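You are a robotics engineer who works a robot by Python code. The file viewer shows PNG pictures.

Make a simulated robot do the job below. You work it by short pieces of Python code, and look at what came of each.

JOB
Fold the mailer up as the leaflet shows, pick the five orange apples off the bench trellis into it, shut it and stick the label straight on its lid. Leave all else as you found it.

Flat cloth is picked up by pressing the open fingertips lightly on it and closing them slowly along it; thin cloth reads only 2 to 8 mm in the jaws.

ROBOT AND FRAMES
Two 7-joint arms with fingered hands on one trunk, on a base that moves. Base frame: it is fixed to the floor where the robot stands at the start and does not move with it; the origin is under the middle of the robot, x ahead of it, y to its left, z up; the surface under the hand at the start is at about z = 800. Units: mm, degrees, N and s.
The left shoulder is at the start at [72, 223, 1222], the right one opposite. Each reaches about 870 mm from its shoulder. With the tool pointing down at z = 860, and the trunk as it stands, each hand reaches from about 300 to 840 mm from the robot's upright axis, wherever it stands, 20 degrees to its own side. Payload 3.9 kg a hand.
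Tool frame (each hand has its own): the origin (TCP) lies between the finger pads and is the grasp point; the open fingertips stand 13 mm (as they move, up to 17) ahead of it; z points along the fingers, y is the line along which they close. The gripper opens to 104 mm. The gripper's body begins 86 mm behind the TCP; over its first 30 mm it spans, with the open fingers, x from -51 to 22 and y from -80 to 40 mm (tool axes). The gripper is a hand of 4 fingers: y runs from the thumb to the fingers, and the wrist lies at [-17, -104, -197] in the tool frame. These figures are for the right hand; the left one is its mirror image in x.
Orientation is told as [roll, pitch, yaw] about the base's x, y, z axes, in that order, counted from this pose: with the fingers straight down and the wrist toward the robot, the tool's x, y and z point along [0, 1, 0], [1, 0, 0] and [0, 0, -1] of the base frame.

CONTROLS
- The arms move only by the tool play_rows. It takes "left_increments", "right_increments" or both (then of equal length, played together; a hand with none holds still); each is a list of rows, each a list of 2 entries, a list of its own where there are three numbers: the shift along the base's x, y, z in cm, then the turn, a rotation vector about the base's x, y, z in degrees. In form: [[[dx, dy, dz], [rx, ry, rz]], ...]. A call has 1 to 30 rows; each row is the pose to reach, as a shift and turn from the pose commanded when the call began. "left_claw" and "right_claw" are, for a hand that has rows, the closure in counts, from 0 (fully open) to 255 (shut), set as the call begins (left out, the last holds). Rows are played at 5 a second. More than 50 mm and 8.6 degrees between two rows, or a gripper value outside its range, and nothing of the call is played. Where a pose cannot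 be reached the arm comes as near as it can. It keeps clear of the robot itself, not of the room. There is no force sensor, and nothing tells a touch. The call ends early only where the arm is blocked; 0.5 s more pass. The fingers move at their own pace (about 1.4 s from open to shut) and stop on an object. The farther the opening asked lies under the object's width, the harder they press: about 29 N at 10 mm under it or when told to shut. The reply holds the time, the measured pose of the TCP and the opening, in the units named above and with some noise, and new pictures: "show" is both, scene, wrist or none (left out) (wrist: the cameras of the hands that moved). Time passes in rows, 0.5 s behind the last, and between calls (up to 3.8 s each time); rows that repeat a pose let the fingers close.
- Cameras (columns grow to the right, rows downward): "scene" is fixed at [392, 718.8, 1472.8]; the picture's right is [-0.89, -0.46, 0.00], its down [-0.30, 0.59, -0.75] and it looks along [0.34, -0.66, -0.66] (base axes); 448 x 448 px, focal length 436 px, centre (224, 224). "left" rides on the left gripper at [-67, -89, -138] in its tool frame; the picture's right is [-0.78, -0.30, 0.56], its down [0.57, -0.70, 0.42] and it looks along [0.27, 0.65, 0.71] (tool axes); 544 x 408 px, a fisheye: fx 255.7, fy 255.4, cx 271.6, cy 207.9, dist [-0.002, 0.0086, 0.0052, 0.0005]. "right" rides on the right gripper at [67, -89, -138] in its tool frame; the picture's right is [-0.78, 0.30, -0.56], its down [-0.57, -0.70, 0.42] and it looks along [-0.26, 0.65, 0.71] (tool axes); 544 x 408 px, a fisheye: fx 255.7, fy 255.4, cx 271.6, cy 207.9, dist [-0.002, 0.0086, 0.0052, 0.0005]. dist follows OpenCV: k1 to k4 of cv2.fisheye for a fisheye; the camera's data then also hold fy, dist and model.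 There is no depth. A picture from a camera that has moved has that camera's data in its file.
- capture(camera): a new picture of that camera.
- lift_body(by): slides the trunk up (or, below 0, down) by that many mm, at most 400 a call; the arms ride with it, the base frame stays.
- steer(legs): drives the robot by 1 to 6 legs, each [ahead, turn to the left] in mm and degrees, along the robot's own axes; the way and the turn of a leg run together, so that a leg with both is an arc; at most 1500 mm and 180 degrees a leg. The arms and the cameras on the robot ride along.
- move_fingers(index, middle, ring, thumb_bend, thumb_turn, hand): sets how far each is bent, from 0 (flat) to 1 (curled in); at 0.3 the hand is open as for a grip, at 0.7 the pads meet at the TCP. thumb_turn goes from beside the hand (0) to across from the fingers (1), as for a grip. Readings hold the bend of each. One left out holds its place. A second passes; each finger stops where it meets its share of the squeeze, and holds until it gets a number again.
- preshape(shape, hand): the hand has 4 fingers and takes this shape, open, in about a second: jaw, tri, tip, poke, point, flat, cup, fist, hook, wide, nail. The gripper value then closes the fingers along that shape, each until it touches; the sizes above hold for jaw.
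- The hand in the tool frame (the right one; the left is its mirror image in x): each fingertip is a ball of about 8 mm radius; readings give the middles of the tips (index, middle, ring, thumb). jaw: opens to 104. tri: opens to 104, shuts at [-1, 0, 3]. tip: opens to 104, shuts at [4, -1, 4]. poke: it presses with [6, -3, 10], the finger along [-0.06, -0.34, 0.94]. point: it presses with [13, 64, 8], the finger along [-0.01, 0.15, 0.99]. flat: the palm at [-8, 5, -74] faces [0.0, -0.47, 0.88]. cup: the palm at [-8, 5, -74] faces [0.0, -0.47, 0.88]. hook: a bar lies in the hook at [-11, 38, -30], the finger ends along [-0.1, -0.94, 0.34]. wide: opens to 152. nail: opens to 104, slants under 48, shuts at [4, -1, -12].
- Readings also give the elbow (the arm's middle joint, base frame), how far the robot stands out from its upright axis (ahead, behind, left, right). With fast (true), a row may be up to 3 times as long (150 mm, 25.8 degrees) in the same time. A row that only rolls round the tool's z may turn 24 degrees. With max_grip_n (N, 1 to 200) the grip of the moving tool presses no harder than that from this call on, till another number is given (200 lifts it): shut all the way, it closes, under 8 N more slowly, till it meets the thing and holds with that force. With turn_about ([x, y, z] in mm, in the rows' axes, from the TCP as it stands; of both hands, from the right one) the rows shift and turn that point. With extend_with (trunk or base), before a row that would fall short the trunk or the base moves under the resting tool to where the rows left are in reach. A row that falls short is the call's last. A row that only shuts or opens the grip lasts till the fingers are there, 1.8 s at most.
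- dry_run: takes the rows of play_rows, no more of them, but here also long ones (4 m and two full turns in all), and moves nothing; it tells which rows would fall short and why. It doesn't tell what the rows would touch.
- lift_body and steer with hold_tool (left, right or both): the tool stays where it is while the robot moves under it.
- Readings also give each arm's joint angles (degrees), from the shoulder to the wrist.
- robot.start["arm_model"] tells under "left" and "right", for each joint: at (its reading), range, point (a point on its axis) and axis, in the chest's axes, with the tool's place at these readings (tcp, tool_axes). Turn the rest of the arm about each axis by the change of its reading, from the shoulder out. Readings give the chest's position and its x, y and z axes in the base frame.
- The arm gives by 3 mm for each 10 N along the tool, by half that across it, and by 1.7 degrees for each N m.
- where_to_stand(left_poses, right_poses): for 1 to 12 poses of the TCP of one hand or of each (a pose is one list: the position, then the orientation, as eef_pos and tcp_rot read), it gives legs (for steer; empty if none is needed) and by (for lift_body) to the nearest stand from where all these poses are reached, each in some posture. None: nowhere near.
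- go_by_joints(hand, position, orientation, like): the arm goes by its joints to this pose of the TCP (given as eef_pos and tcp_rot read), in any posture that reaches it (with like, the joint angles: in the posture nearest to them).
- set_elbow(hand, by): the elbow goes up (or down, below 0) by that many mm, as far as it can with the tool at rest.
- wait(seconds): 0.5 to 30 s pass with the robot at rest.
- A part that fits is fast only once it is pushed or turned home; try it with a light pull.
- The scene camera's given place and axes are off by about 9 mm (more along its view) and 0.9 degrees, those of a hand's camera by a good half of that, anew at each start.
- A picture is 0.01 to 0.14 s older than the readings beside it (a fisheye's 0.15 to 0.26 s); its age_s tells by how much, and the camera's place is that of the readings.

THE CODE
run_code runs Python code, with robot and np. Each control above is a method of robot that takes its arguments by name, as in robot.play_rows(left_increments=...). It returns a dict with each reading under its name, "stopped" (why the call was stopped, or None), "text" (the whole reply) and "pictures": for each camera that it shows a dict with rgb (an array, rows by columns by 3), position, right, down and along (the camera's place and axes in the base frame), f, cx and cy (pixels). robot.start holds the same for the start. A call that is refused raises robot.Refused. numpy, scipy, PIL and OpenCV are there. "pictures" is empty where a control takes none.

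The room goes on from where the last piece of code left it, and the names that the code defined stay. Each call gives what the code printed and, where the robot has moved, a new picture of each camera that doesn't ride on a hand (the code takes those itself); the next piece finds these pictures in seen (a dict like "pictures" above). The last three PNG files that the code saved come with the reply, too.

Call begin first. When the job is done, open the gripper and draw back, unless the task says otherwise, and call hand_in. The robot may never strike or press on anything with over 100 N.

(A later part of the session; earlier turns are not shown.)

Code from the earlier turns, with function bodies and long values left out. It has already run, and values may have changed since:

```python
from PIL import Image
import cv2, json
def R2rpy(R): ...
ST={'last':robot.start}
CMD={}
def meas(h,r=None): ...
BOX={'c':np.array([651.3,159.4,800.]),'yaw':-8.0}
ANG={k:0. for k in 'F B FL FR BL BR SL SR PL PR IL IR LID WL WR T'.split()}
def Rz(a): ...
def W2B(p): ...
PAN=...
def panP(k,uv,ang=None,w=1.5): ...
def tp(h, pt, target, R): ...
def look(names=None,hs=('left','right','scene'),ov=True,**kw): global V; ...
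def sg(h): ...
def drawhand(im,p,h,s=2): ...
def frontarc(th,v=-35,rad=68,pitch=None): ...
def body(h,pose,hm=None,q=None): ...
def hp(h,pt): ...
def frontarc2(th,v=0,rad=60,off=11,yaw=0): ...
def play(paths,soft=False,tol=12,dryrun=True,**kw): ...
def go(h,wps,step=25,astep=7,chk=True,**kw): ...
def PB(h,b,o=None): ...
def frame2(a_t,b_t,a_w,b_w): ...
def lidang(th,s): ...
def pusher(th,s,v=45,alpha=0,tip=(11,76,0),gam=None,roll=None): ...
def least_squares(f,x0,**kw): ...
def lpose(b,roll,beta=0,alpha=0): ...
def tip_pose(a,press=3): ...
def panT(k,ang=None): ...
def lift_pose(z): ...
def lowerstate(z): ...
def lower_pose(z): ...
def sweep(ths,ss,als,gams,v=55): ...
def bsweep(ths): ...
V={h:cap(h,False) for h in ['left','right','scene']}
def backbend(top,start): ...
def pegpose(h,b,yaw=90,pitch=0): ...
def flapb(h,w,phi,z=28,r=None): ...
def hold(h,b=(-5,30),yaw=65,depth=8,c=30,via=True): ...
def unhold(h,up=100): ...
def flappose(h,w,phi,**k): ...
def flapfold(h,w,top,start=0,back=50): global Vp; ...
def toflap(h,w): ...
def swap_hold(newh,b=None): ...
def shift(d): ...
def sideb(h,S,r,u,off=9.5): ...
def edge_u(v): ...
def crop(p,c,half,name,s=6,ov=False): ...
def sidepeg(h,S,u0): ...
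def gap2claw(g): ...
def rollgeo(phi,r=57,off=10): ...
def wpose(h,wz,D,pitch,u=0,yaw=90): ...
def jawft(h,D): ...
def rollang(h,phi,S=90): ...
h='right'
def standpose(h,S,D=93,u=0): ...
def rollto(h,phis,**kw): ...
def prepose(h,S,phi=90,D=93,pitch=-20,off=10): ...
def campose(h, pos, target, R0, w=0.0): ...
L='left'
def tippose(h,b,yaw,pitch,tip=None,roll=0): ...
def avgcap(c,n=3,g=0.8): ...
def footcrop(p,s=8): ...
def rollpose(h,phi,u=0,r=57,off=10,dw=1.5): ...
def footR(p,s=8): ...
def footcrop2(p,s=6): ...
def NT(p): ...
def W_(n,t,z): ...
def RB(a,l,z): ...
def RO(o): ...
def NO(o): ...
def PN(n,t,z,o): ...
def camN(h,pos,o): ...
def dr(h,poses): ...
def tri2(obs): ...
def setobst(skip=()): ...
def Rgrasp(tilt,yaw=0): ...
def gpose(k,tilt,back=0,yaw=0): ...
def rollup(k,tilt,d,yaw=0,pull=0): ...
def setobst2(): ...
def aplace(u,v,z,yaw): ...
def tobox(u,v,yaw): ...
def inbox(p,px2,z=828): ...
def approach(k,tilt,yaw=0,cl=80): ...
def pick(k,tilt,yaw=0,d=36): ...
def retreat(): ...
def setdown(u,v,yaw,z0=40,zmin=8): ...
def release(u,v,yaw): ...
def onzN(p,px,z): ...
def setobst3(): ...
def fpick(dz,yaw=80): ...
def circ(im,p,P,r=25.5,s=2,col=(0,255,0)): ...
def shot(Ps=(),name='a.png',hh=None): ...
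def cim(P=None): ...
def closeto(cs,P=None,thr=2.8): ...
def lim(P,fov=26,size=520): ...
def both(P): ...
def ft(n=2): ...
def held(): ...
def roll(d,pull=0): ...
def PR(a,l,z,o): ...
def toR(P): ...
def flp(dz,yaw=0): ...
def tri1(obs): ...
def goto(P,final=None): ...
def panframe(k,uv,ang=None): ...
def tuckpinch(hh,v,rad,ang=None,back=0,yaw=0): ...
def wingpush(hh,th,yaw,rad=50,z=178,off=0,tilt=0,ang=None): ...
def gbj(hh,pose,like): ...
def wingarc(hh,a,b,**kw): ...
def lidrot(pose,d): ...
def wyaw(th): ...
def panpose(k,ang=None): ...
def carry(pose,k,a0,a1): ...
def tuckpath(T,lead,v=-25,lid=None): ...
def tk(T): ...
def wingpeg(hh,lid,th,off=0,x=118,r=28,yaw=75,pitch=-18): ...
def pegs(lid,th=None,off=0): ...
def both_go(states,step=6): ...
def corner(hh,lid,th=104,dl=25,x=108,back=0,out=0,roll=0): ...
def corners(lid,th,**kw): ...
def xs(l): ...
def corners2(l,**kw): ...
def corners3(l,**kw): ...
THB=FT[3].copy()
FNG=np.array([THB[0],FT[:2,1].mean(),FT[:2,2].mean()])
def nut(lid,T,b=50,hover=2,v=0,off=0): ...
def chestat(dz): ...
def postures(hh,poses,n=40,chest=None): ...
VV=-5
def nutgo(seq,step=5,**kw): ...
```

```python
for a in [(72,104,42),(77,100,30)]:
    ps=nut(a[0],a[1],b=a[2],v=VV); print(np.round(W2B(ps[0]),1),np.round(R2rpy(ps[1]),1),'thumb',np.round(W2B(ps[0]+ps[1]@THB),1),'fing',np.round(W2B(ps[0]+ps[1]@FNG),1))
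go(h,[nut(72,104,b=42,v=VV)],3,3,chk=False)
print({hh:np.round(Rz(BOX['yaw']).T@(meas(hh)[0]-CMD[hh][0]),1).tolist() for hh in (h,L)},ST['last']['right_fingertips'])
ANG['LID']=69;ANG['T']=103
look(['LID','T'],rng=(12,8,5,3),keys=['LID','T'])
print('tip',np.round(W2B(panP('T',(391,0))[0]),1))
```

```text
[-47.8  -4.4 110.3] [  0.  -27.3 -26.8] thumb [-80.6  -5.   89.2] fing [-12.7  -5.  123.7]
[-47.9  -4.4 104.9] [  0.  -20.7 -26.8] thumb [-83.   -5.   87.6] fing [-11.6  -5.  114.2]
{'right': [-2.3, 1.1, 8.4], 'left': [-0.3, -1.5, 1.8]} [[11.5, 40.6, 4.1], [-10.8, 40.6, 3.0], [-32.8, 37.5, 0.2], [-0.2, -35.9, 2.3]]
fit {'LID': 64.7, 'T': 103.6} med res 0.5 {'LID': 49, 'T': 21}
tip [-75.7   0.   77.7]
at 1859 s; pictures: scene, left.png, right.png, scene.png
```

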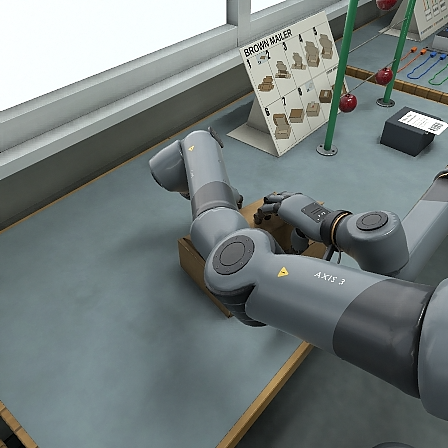

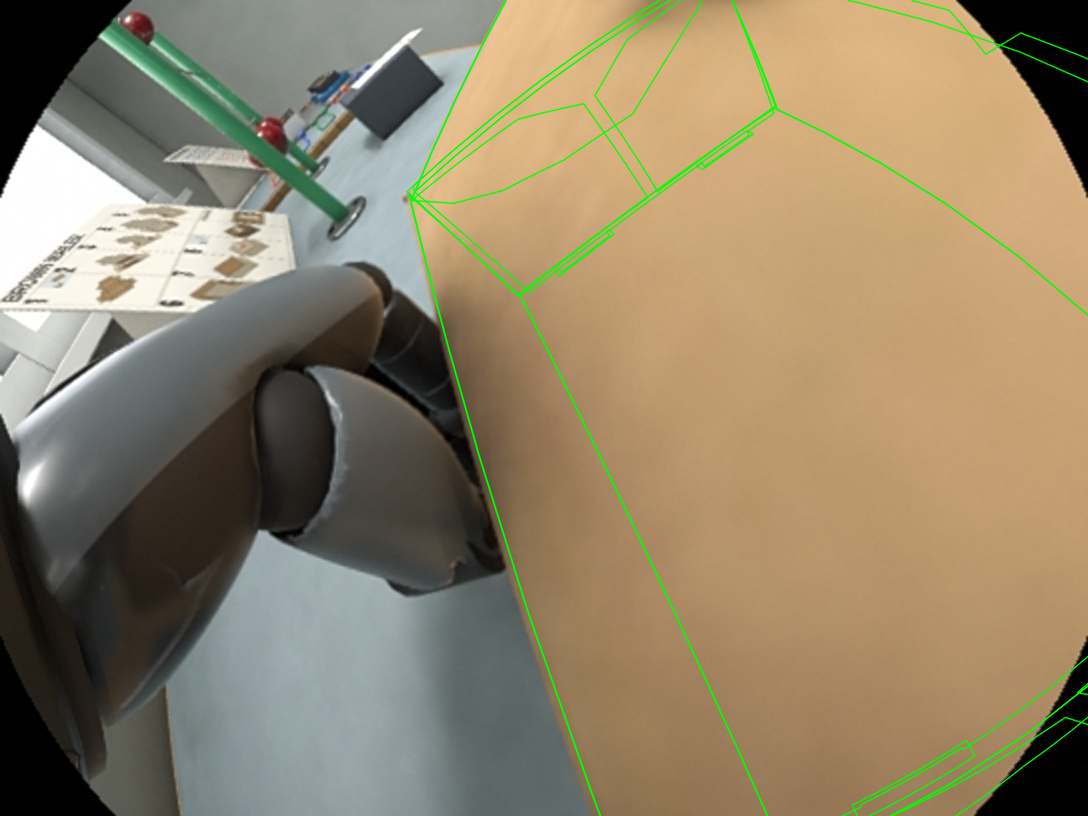

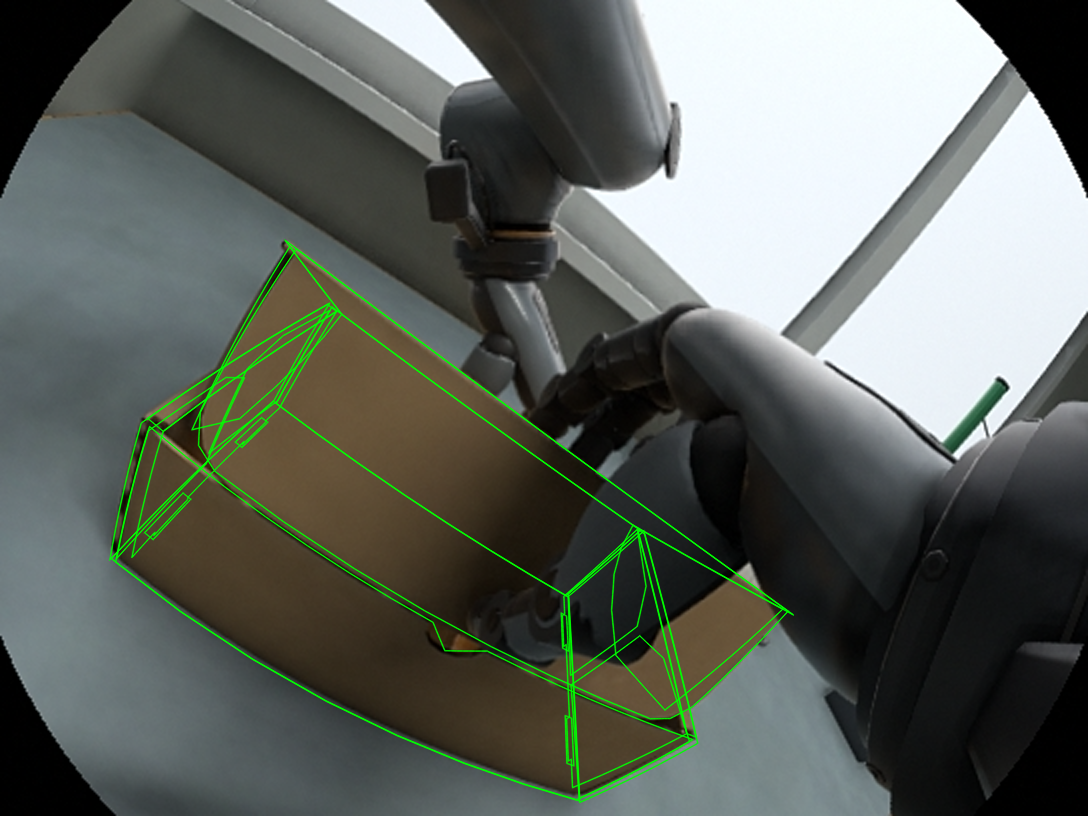

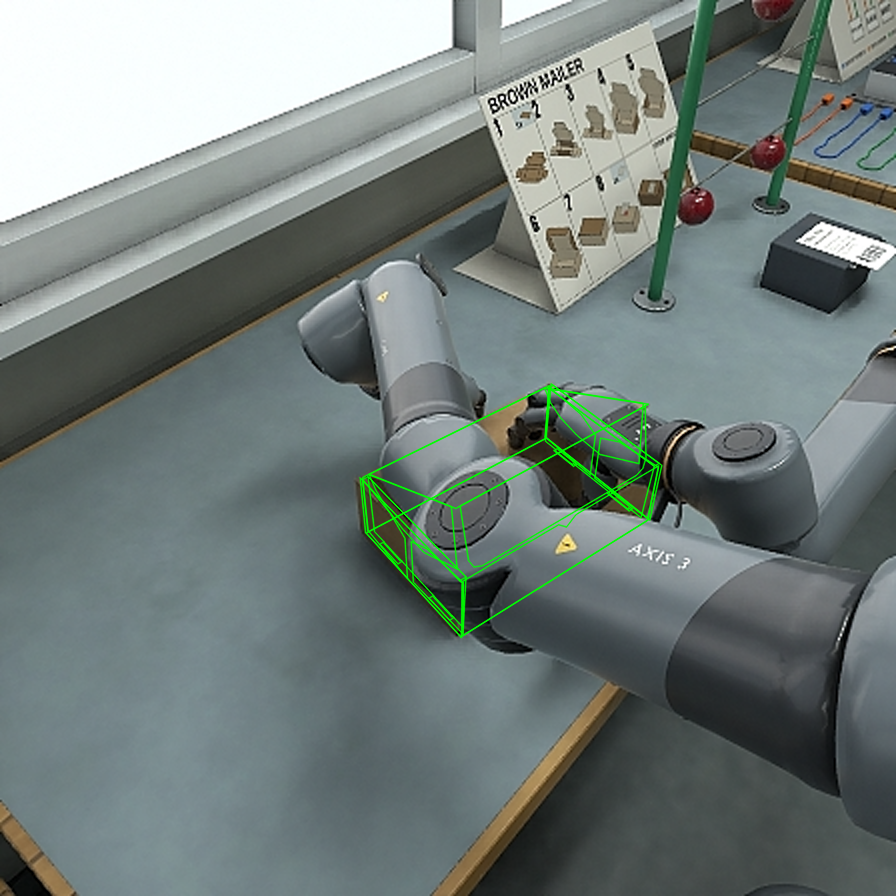

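```python
print(PAN['WR'],PAN['T'],PAN['F'],PAN['FL'],PAN['IR'],PAN['PR'],sep='\n')
p=V['right']; im=p['rgb'].astype(np.float32)
def zoom(p,x0,y0,x1,y1,s=6,g=0.6):
    a=p['rgb'][y0:y1,x0:x1].astype(np.float32)/255
    a=(a/ max(a.max(),1e-3))**g
    return cv2.resize((a*255).astype(np.uint8),None,fx=s,fy=s,interpolation=cv2.INTER_CUBIC)
Image.fromarray(zoom(p,40,100,280,400,5)).save('a.png')
Image.fromarray(zoom(p,200,250,420,408,6)).save('b.png')
```

```text
('LID', (0, -115), (-1, 0), [(160, -115), (164, -132), (176, -149), (198, -167), (229, -184), (287, -184), (311, -115)])
('LID', (318, 0), (0, -1), [(318, 110.5), (377, 110.5), (387, 106), (391, 97), (391, -97), (387, -106), (377, -110.5), (318, -110.5)])
('base', (-81.5, 0), (0, 1), [(-81.5, 122.5), (-160, 122.5), (-160, 11), (-150, 0), (-160, -11), (-160, -122.5), (-81.5, -122.5)])
('F', (0, 122.5), (1, 0), [(-84, 122.5), (-84, 201), (-143, 201), (-155, 176), (-158, 122.5)])
('PR', (0, -211), (-1, 0), [(-79, -211), (-76, -287.5), (-58, -287.5), (-58, -290), (-29, -290), (-29, -287.5), (29, -287.5), (29, -290), (58, -290), (58, -287.5), (76, -287.5), (79, -211)])
('SR', (0, -204), (-1, 0), [(-79, -204), (-79, -211), (79, -211), (79, -204)])
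at 1859 s; pictures: a.png, b.png
```

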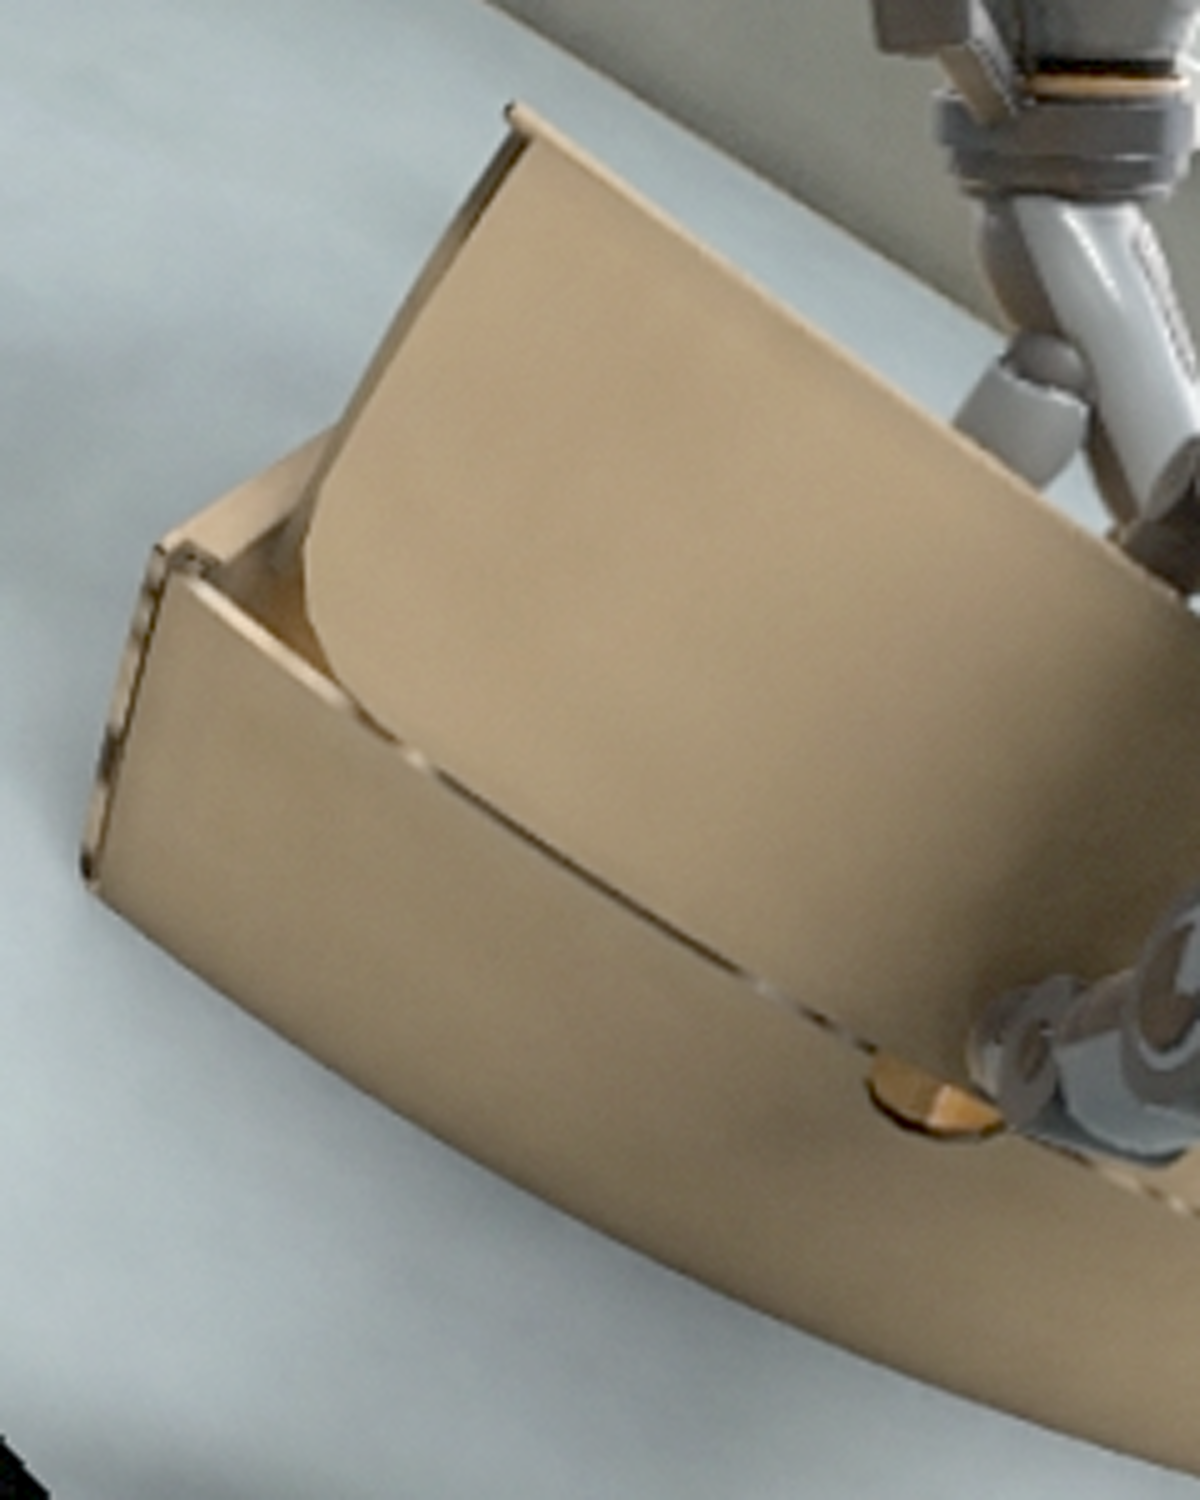

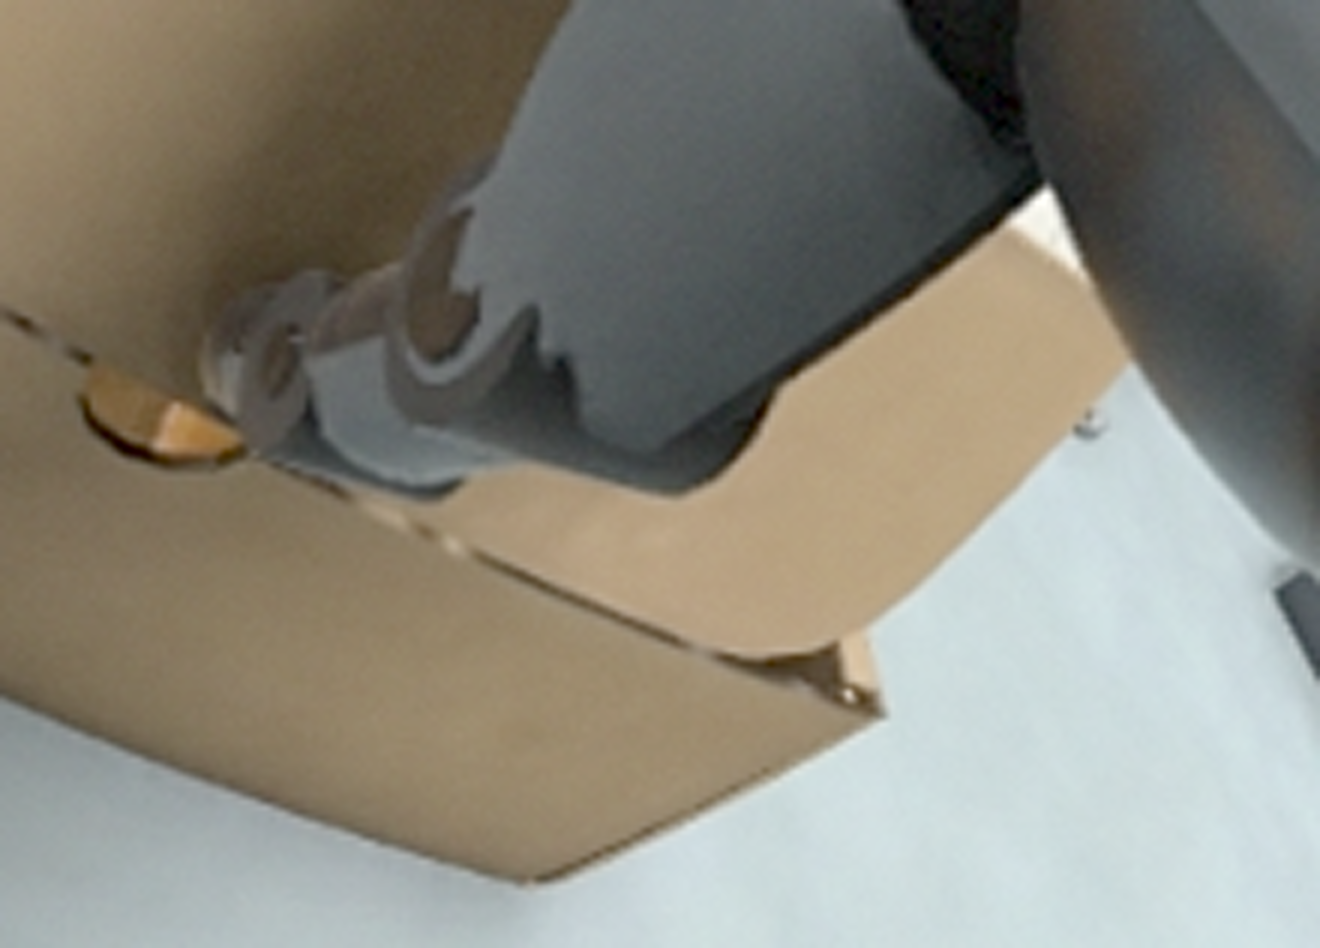

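```python
V0=V
def st_(): print({hh:np.round(Rz(BOX['yaw']).T@(meas(hh)[0]-CMD[hh][0]),1).tolist() for hh in (h,L)},ST['last']['right_fingertips'])
go(h,[nut(66,107,b=48,v=VV),nut(64,110,b=50,v=VV),nut(65,114,b=50,v=VV)],3,3,chk=False); st_()
ANG['LID']=63;ANG['T']=110
look(['LID','T'],rng=(8,5,3),keys=['LID','T'],hs=('left','right'))
print('tip',np.round(W2B(panP('T',(391,0))[0]),1))
Image.fromarray(zoom(V['right'],40,100,400,408,4)).save('a.png')
```

```text
{'right': [-3.1, -0.3, 0.9], 'left': [0.3, -1.4, 1.6]} [[9.9, 38.2, 4.1], [-10.6, 38.3, 3.9], [-33.2, 38.2, -0.2], [0.2, -41.1, 2.7]]
fit {'LID': 64.6, 'T': 109.1} med res 0.49 {'LID': 42, 'T': 21}
tip [-68.8  -0.   76.7]
at 1862 s; pictures: scene, left.png, right.png, a.png
```

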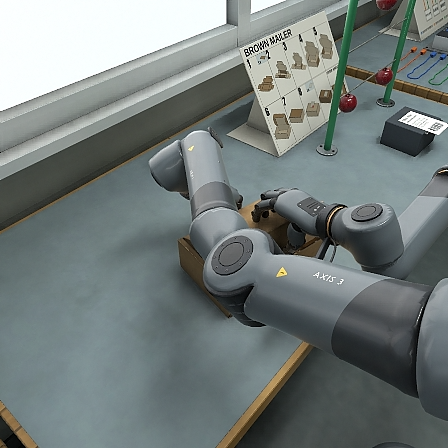

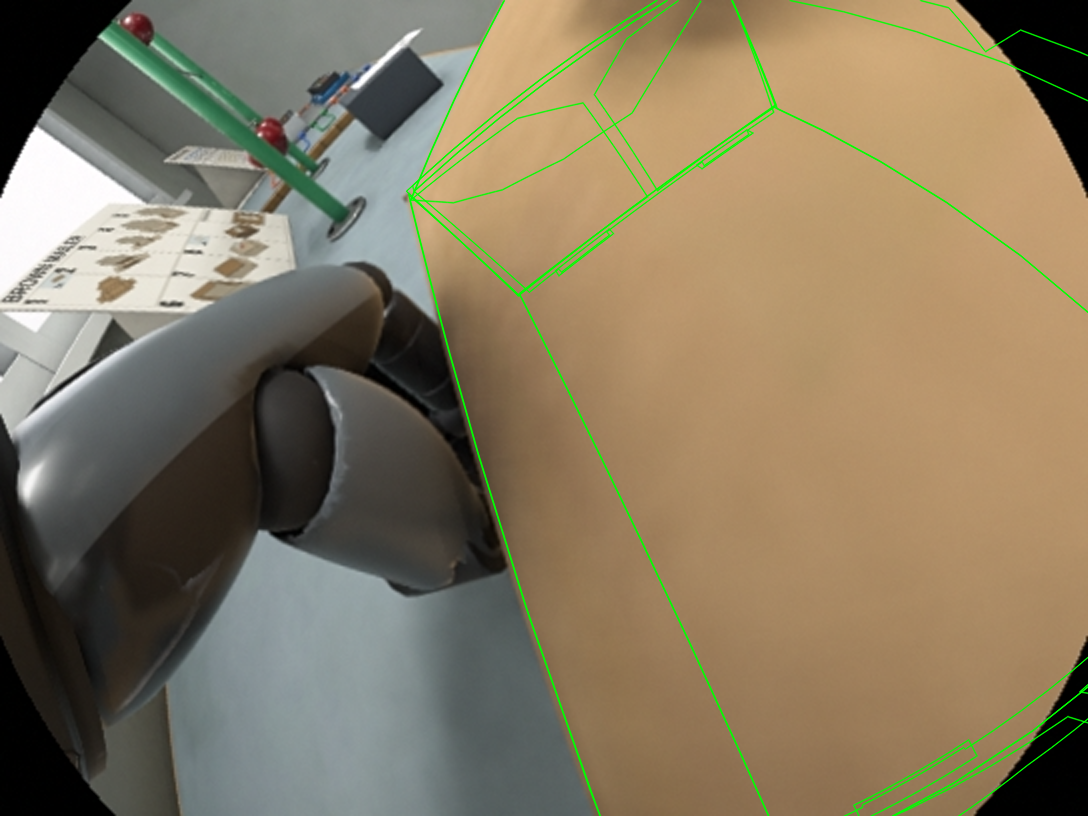

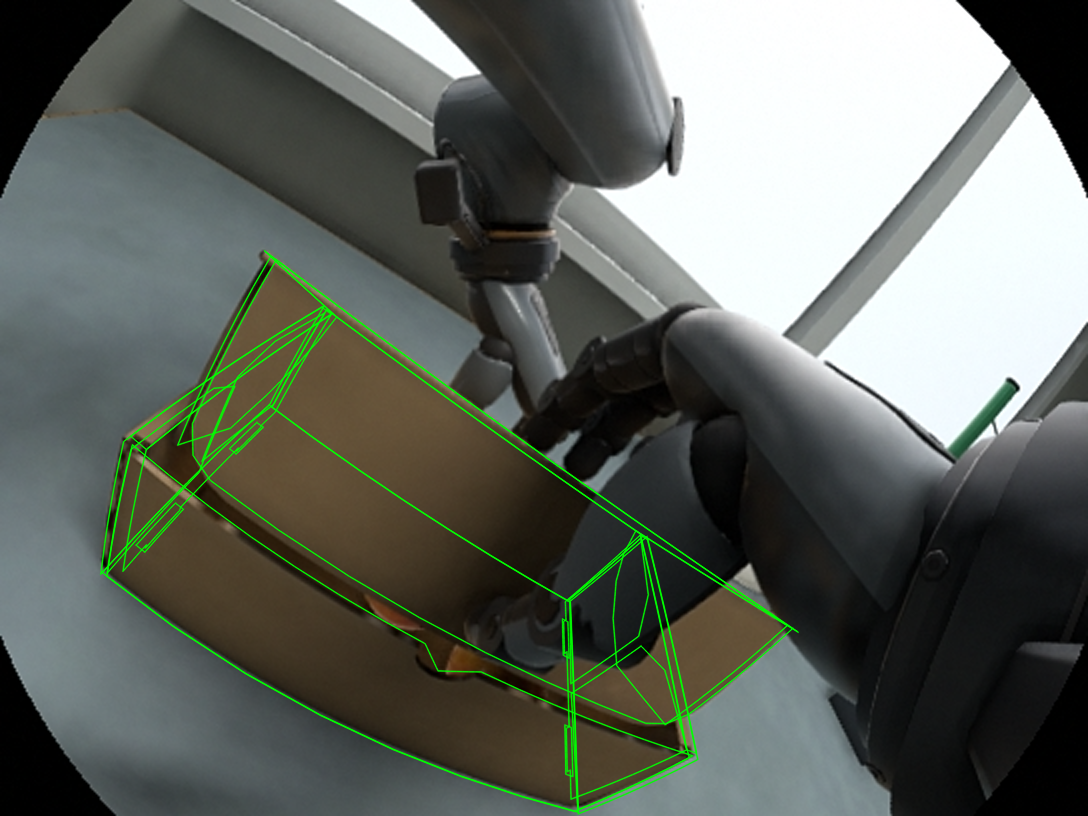

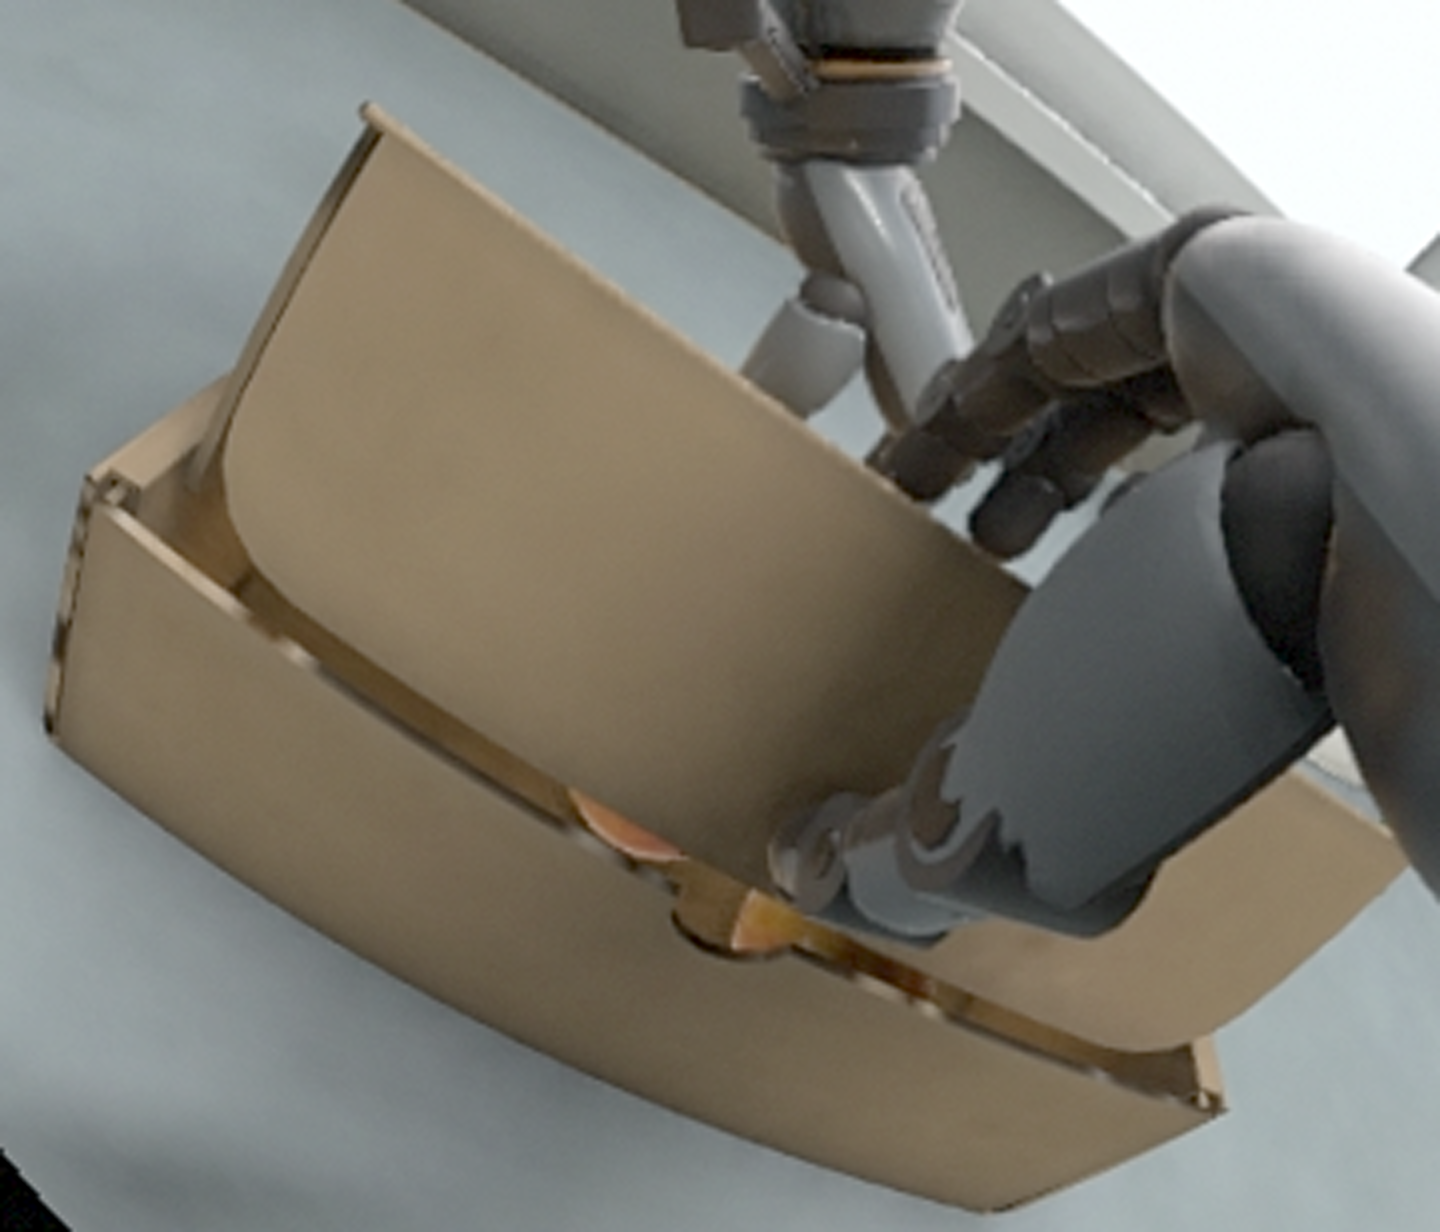

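```python
go(h,[nut(71,111,b=47,v=VV)],3,3,chk=False); st_()
ANG['LID']=67;ANG['T']=108
look(['LID','T'],rng=(8,5,3),keys=['LID','T'],hs=('left','right'))
print('tip',np.round(W2B(panP('T',(391,0))[0]),1))
Image.fromarray(zoom(V['right'],40,100,400,408,4)).save('a.png')
```

```text
{'right': [-0.2, -0.1, 0.0], 'left': [0.3, -1.4, 1.6]} [[10.2, 38.7, 4.3], [-11.2, 38.9, 4.0], [-33.2, 38.2, -0.2], [-0.2, -38.7, 3.7]]
fit {'LID': 68.6, 'T': 112.1} med res 0.5 {'LID': 38, 'T': 17}
tip [-64.5  -0.   66. ]
at 1864 s; pictures: scene, left.png, right.png, a.png
```

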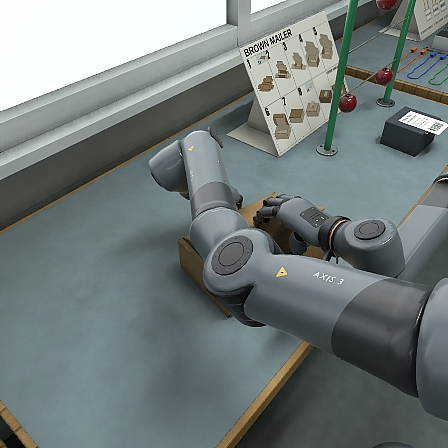

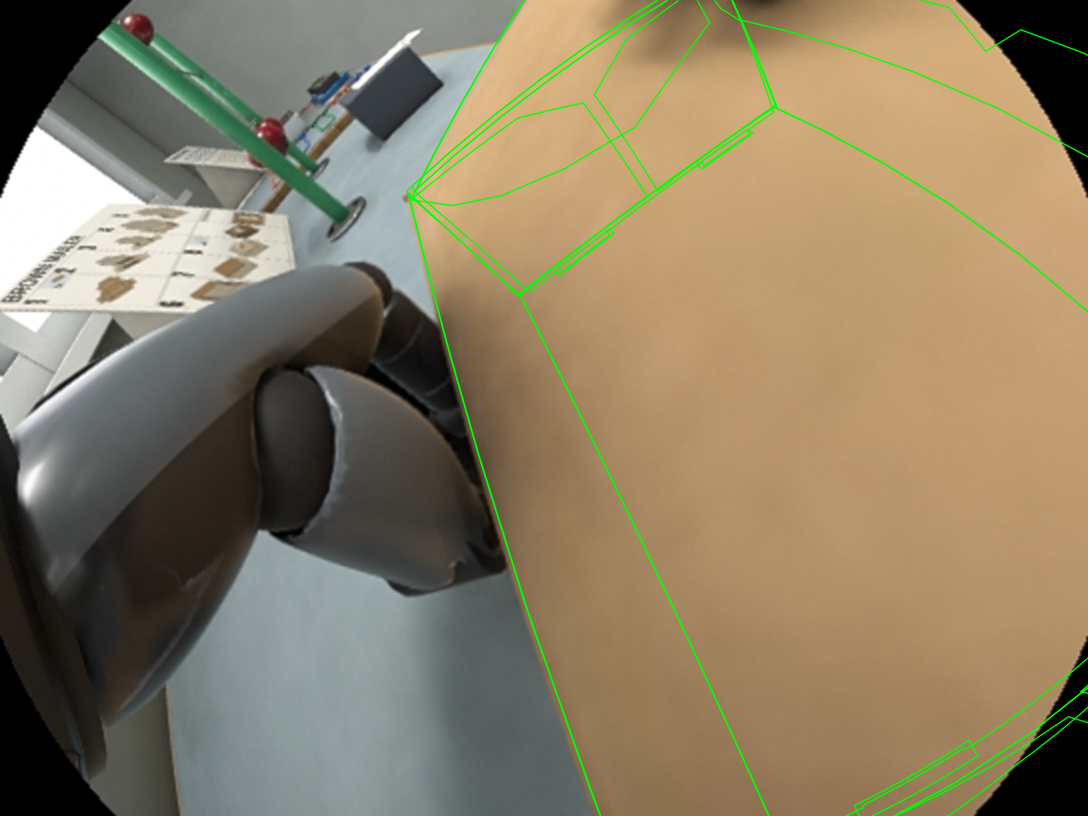

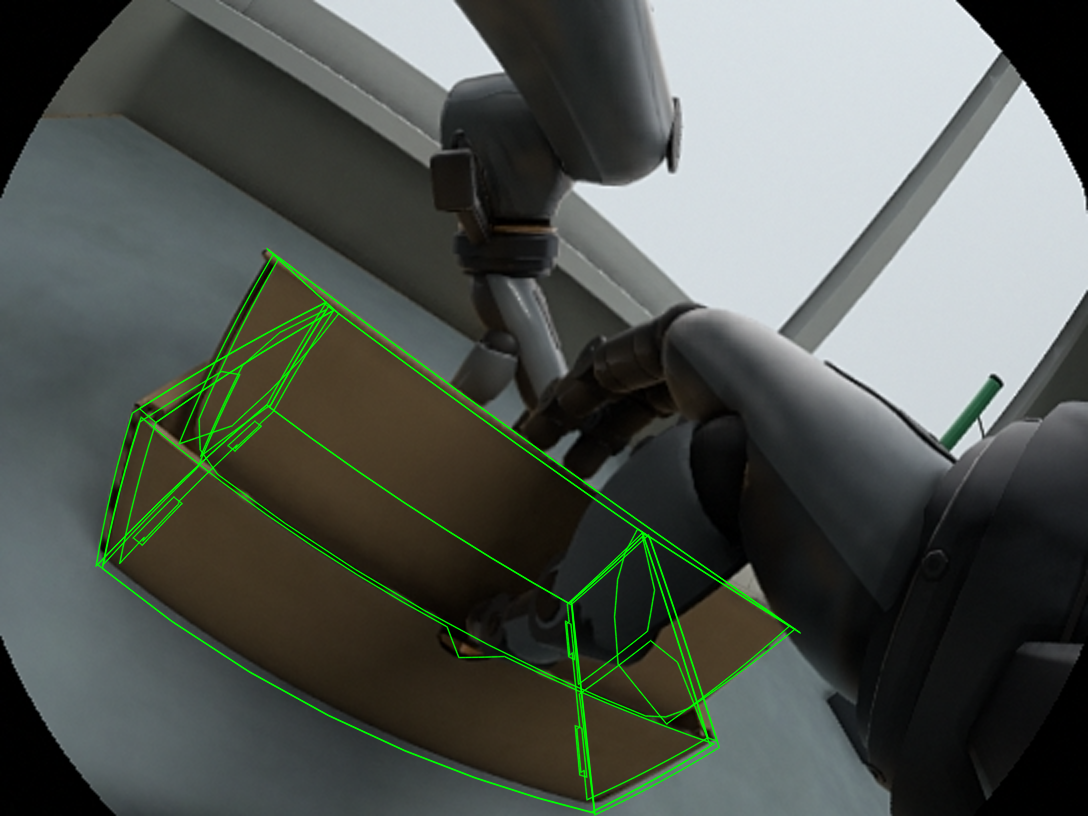

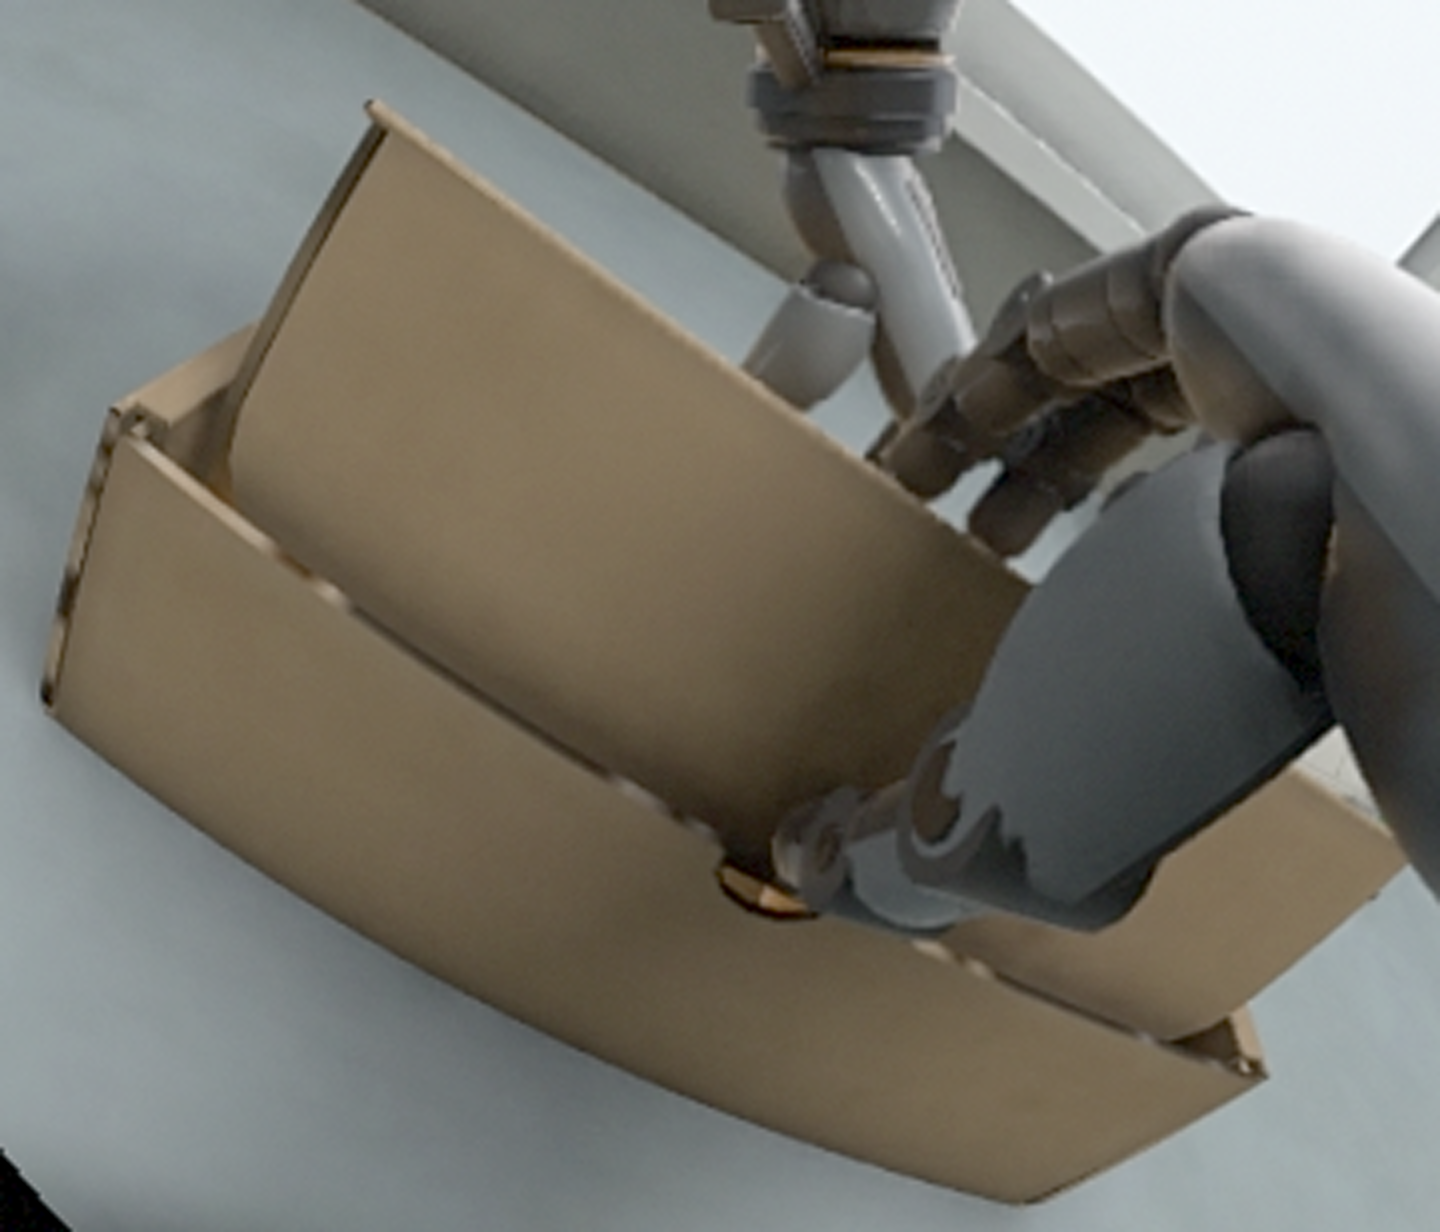

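```python
F0=W2B(CMD[h][0]+CMD[h][1]@FNG); print(np.round(F0,1),np.round(R2rpy(CMD[h][1]),1))
def fpress(lid,s,pitch,v=None,w=-8):
    return tp(h,FNG,panP('LID',(318-s,VV if v is None else v),dict(ANG,LID=lid),w=w)[0],PB(h,[0,0,0],[0,pitch,0])[1])
for s in (50,55,60,65): print(s,np.round(W2B(panP('LID',(318-s,VV),dict(ANG,LID=71),w=-10)[0]),1))
S_=[s for s in np.arange(30,80,.5)]; s0=min(S_,key=lambda s:np.linalg.norm(W2B(panP('LID',(318-s,VV),dict(ANG,LID=71),w=-10)[0])-F0)); print(s0)
wps=[fpress(72,s0,-24),fpress(75,s0,-14),fpress(80,s0,-6)]
for ps in wps: print('thumb',np.round(W2B(ps[0]+ps[1]@THB),1))
go(h,wps,4,3,chk=False); st_()
ANG['LID']=76;ANG['T']=95
look(['LID','T'],rng=(12,8,5,3),keys=['LID','T'],hs=('left','right'))
Image.fromarray(zoom(V['right'],40,100,400,408,4)).save('a.png')
```

```text
[ -9.8  -5.  124.6] [  0.  -31.1 -26.8]
50 [-15.9  -5.  126.8]
55 [-11.2  -5.  125.2]
60 [ -6.5  -5.  123.5]
65 [ -1.8  -5.  121.8]
56.5
thumb [-80.9  -5.   90.5]
thumb [-87.2  -5.   98.1]
thumb [-91.9  -5.  100.1]
{'right': [-0.5, 0.5, 0.5], 'left': [0.5, -1.6, 1.3]} [[9.8, 38.4, 4.3], [-11.2, 38.9, 4.0], [-33.2, 38.2, -0.2], [0.4, -38.9, 3.3]]
fit {'LID': 80.2, 'T': 108.1} med res 0.5 {'LID': 56, 'T': 2}
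at 1867 s; pictures: scene, left.png, right.png, a.png
```

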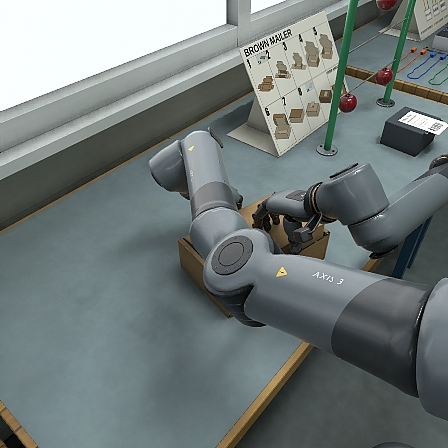

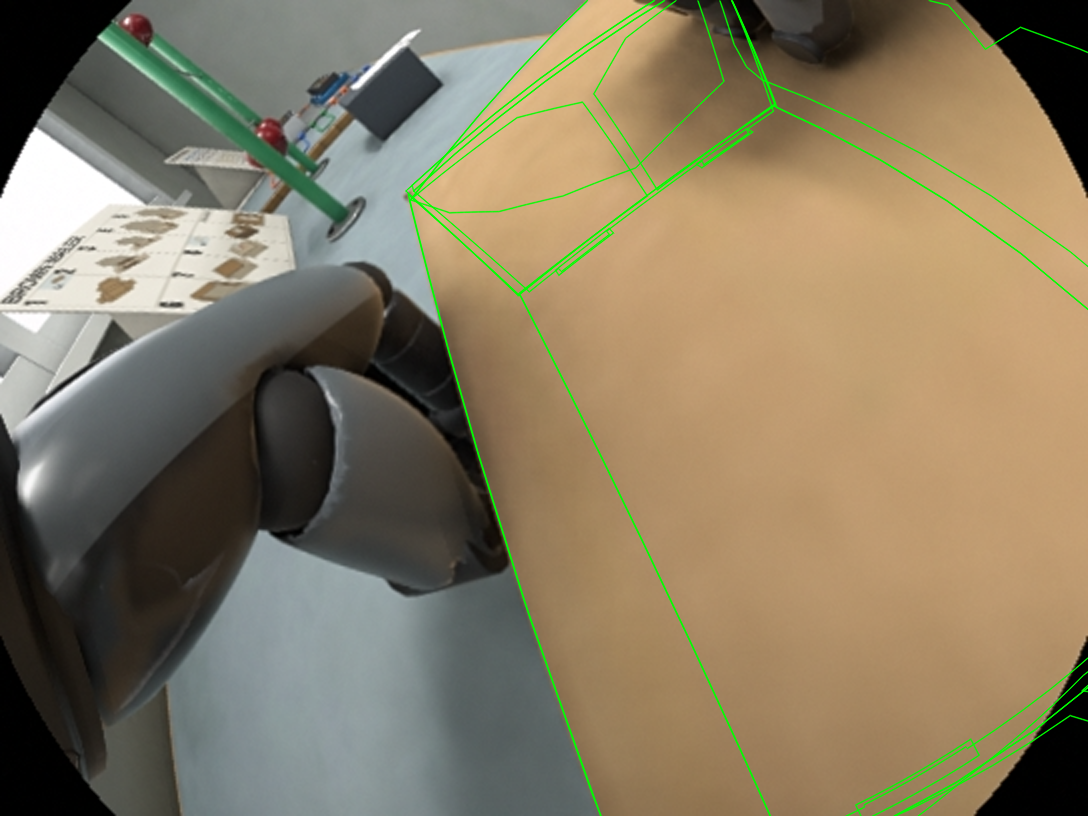

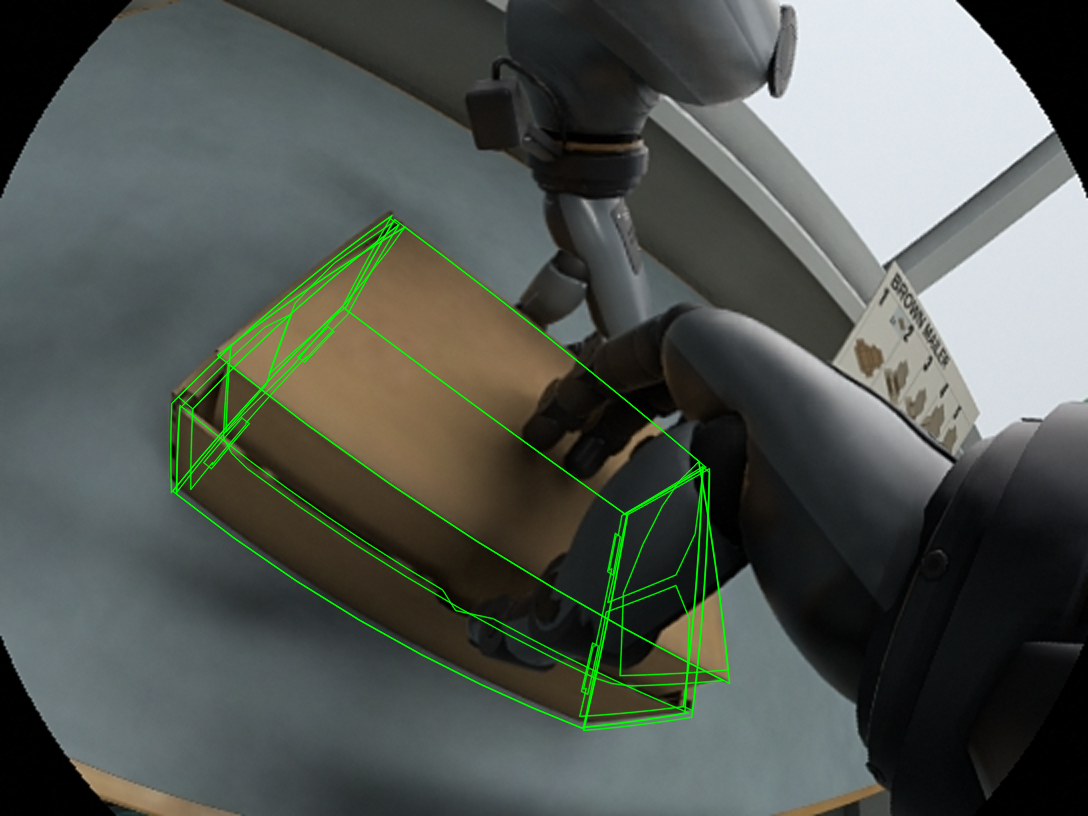

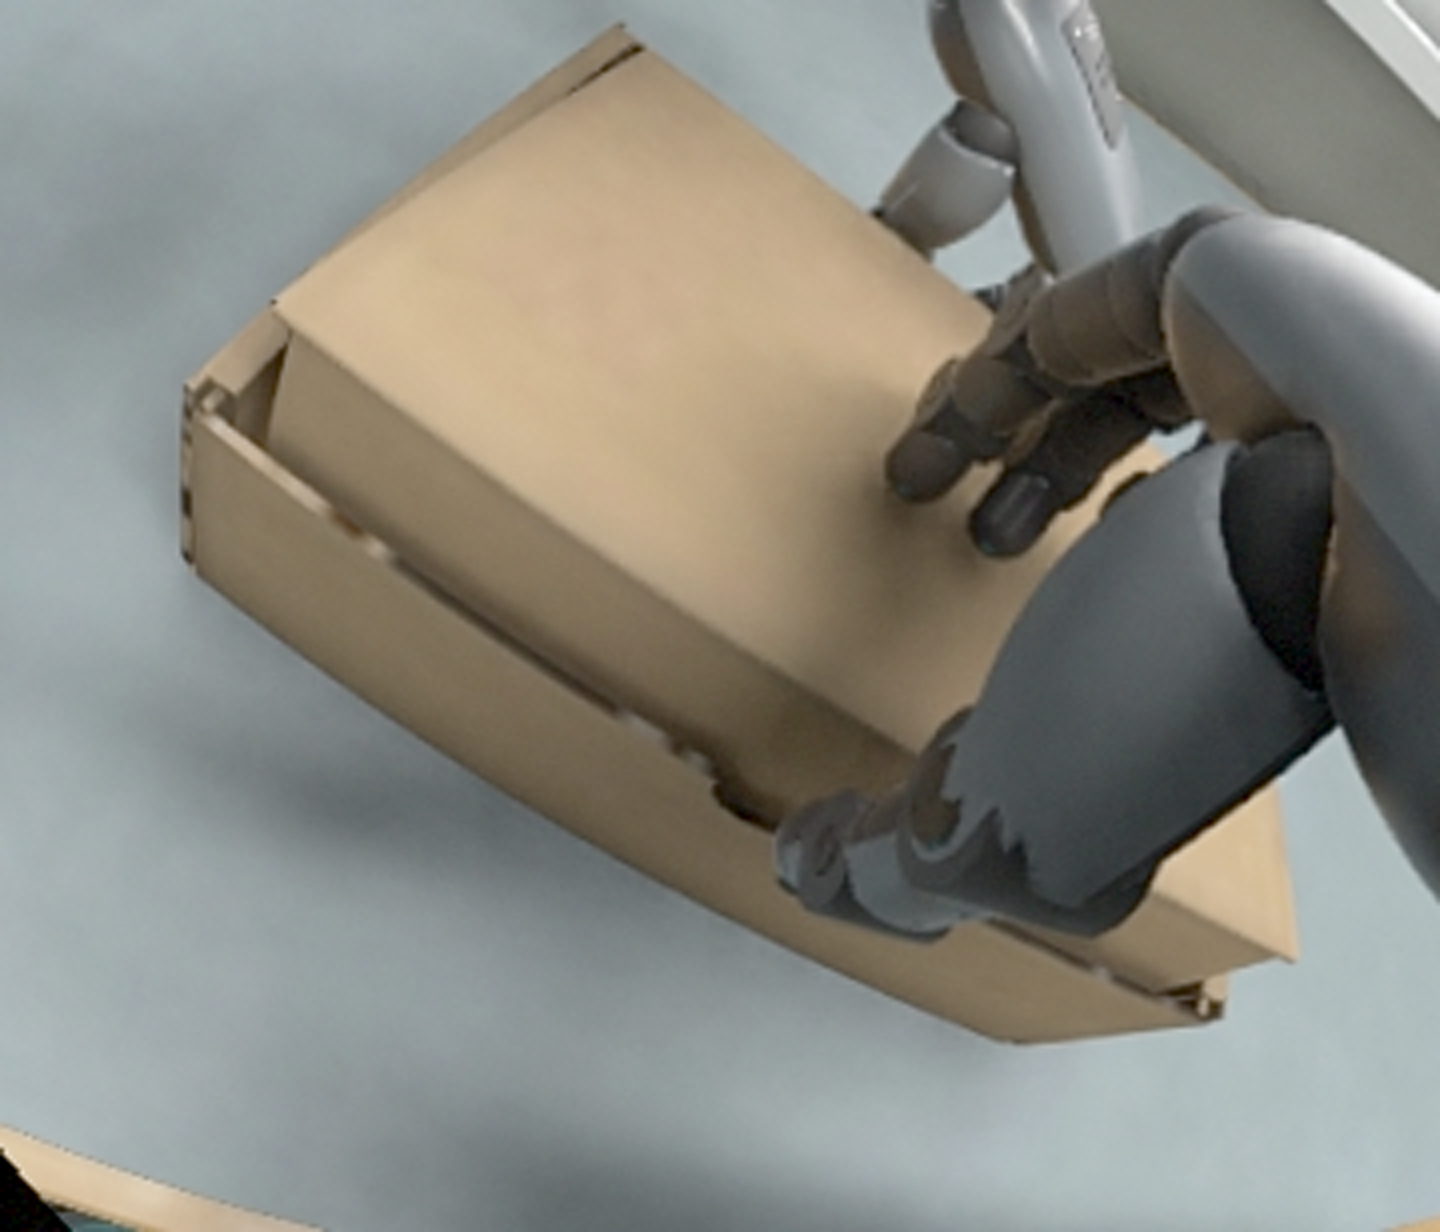

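```python
go(h,[fpress(85,s0,0),fpress(90,s0,4)],3,3,chk=False); st_()
ANG['LID']=88;ANG['T']=90
look(['LID'],rng=(8,5,3),keys=['LID'],hs=('left','right'))
Image.fromarray(zoom(V['right'],60,60,420,408,4)).save('a.png')
```

```text
{'right': [-0.9, 1.5, 0.1], 'left': [0.5, -1.6, 1.4]} [[9.8, 38.4, 4.3], [-12.0, 37.4, 4.5], [-33.2, 38.2, -0.2], [0.4, -38.9, 3.3]]
fit {'LID': 86.9} med res 0.5 {'LID': 47}
at 1869 s; pictures: scene, left.png, right.png, a.png
```

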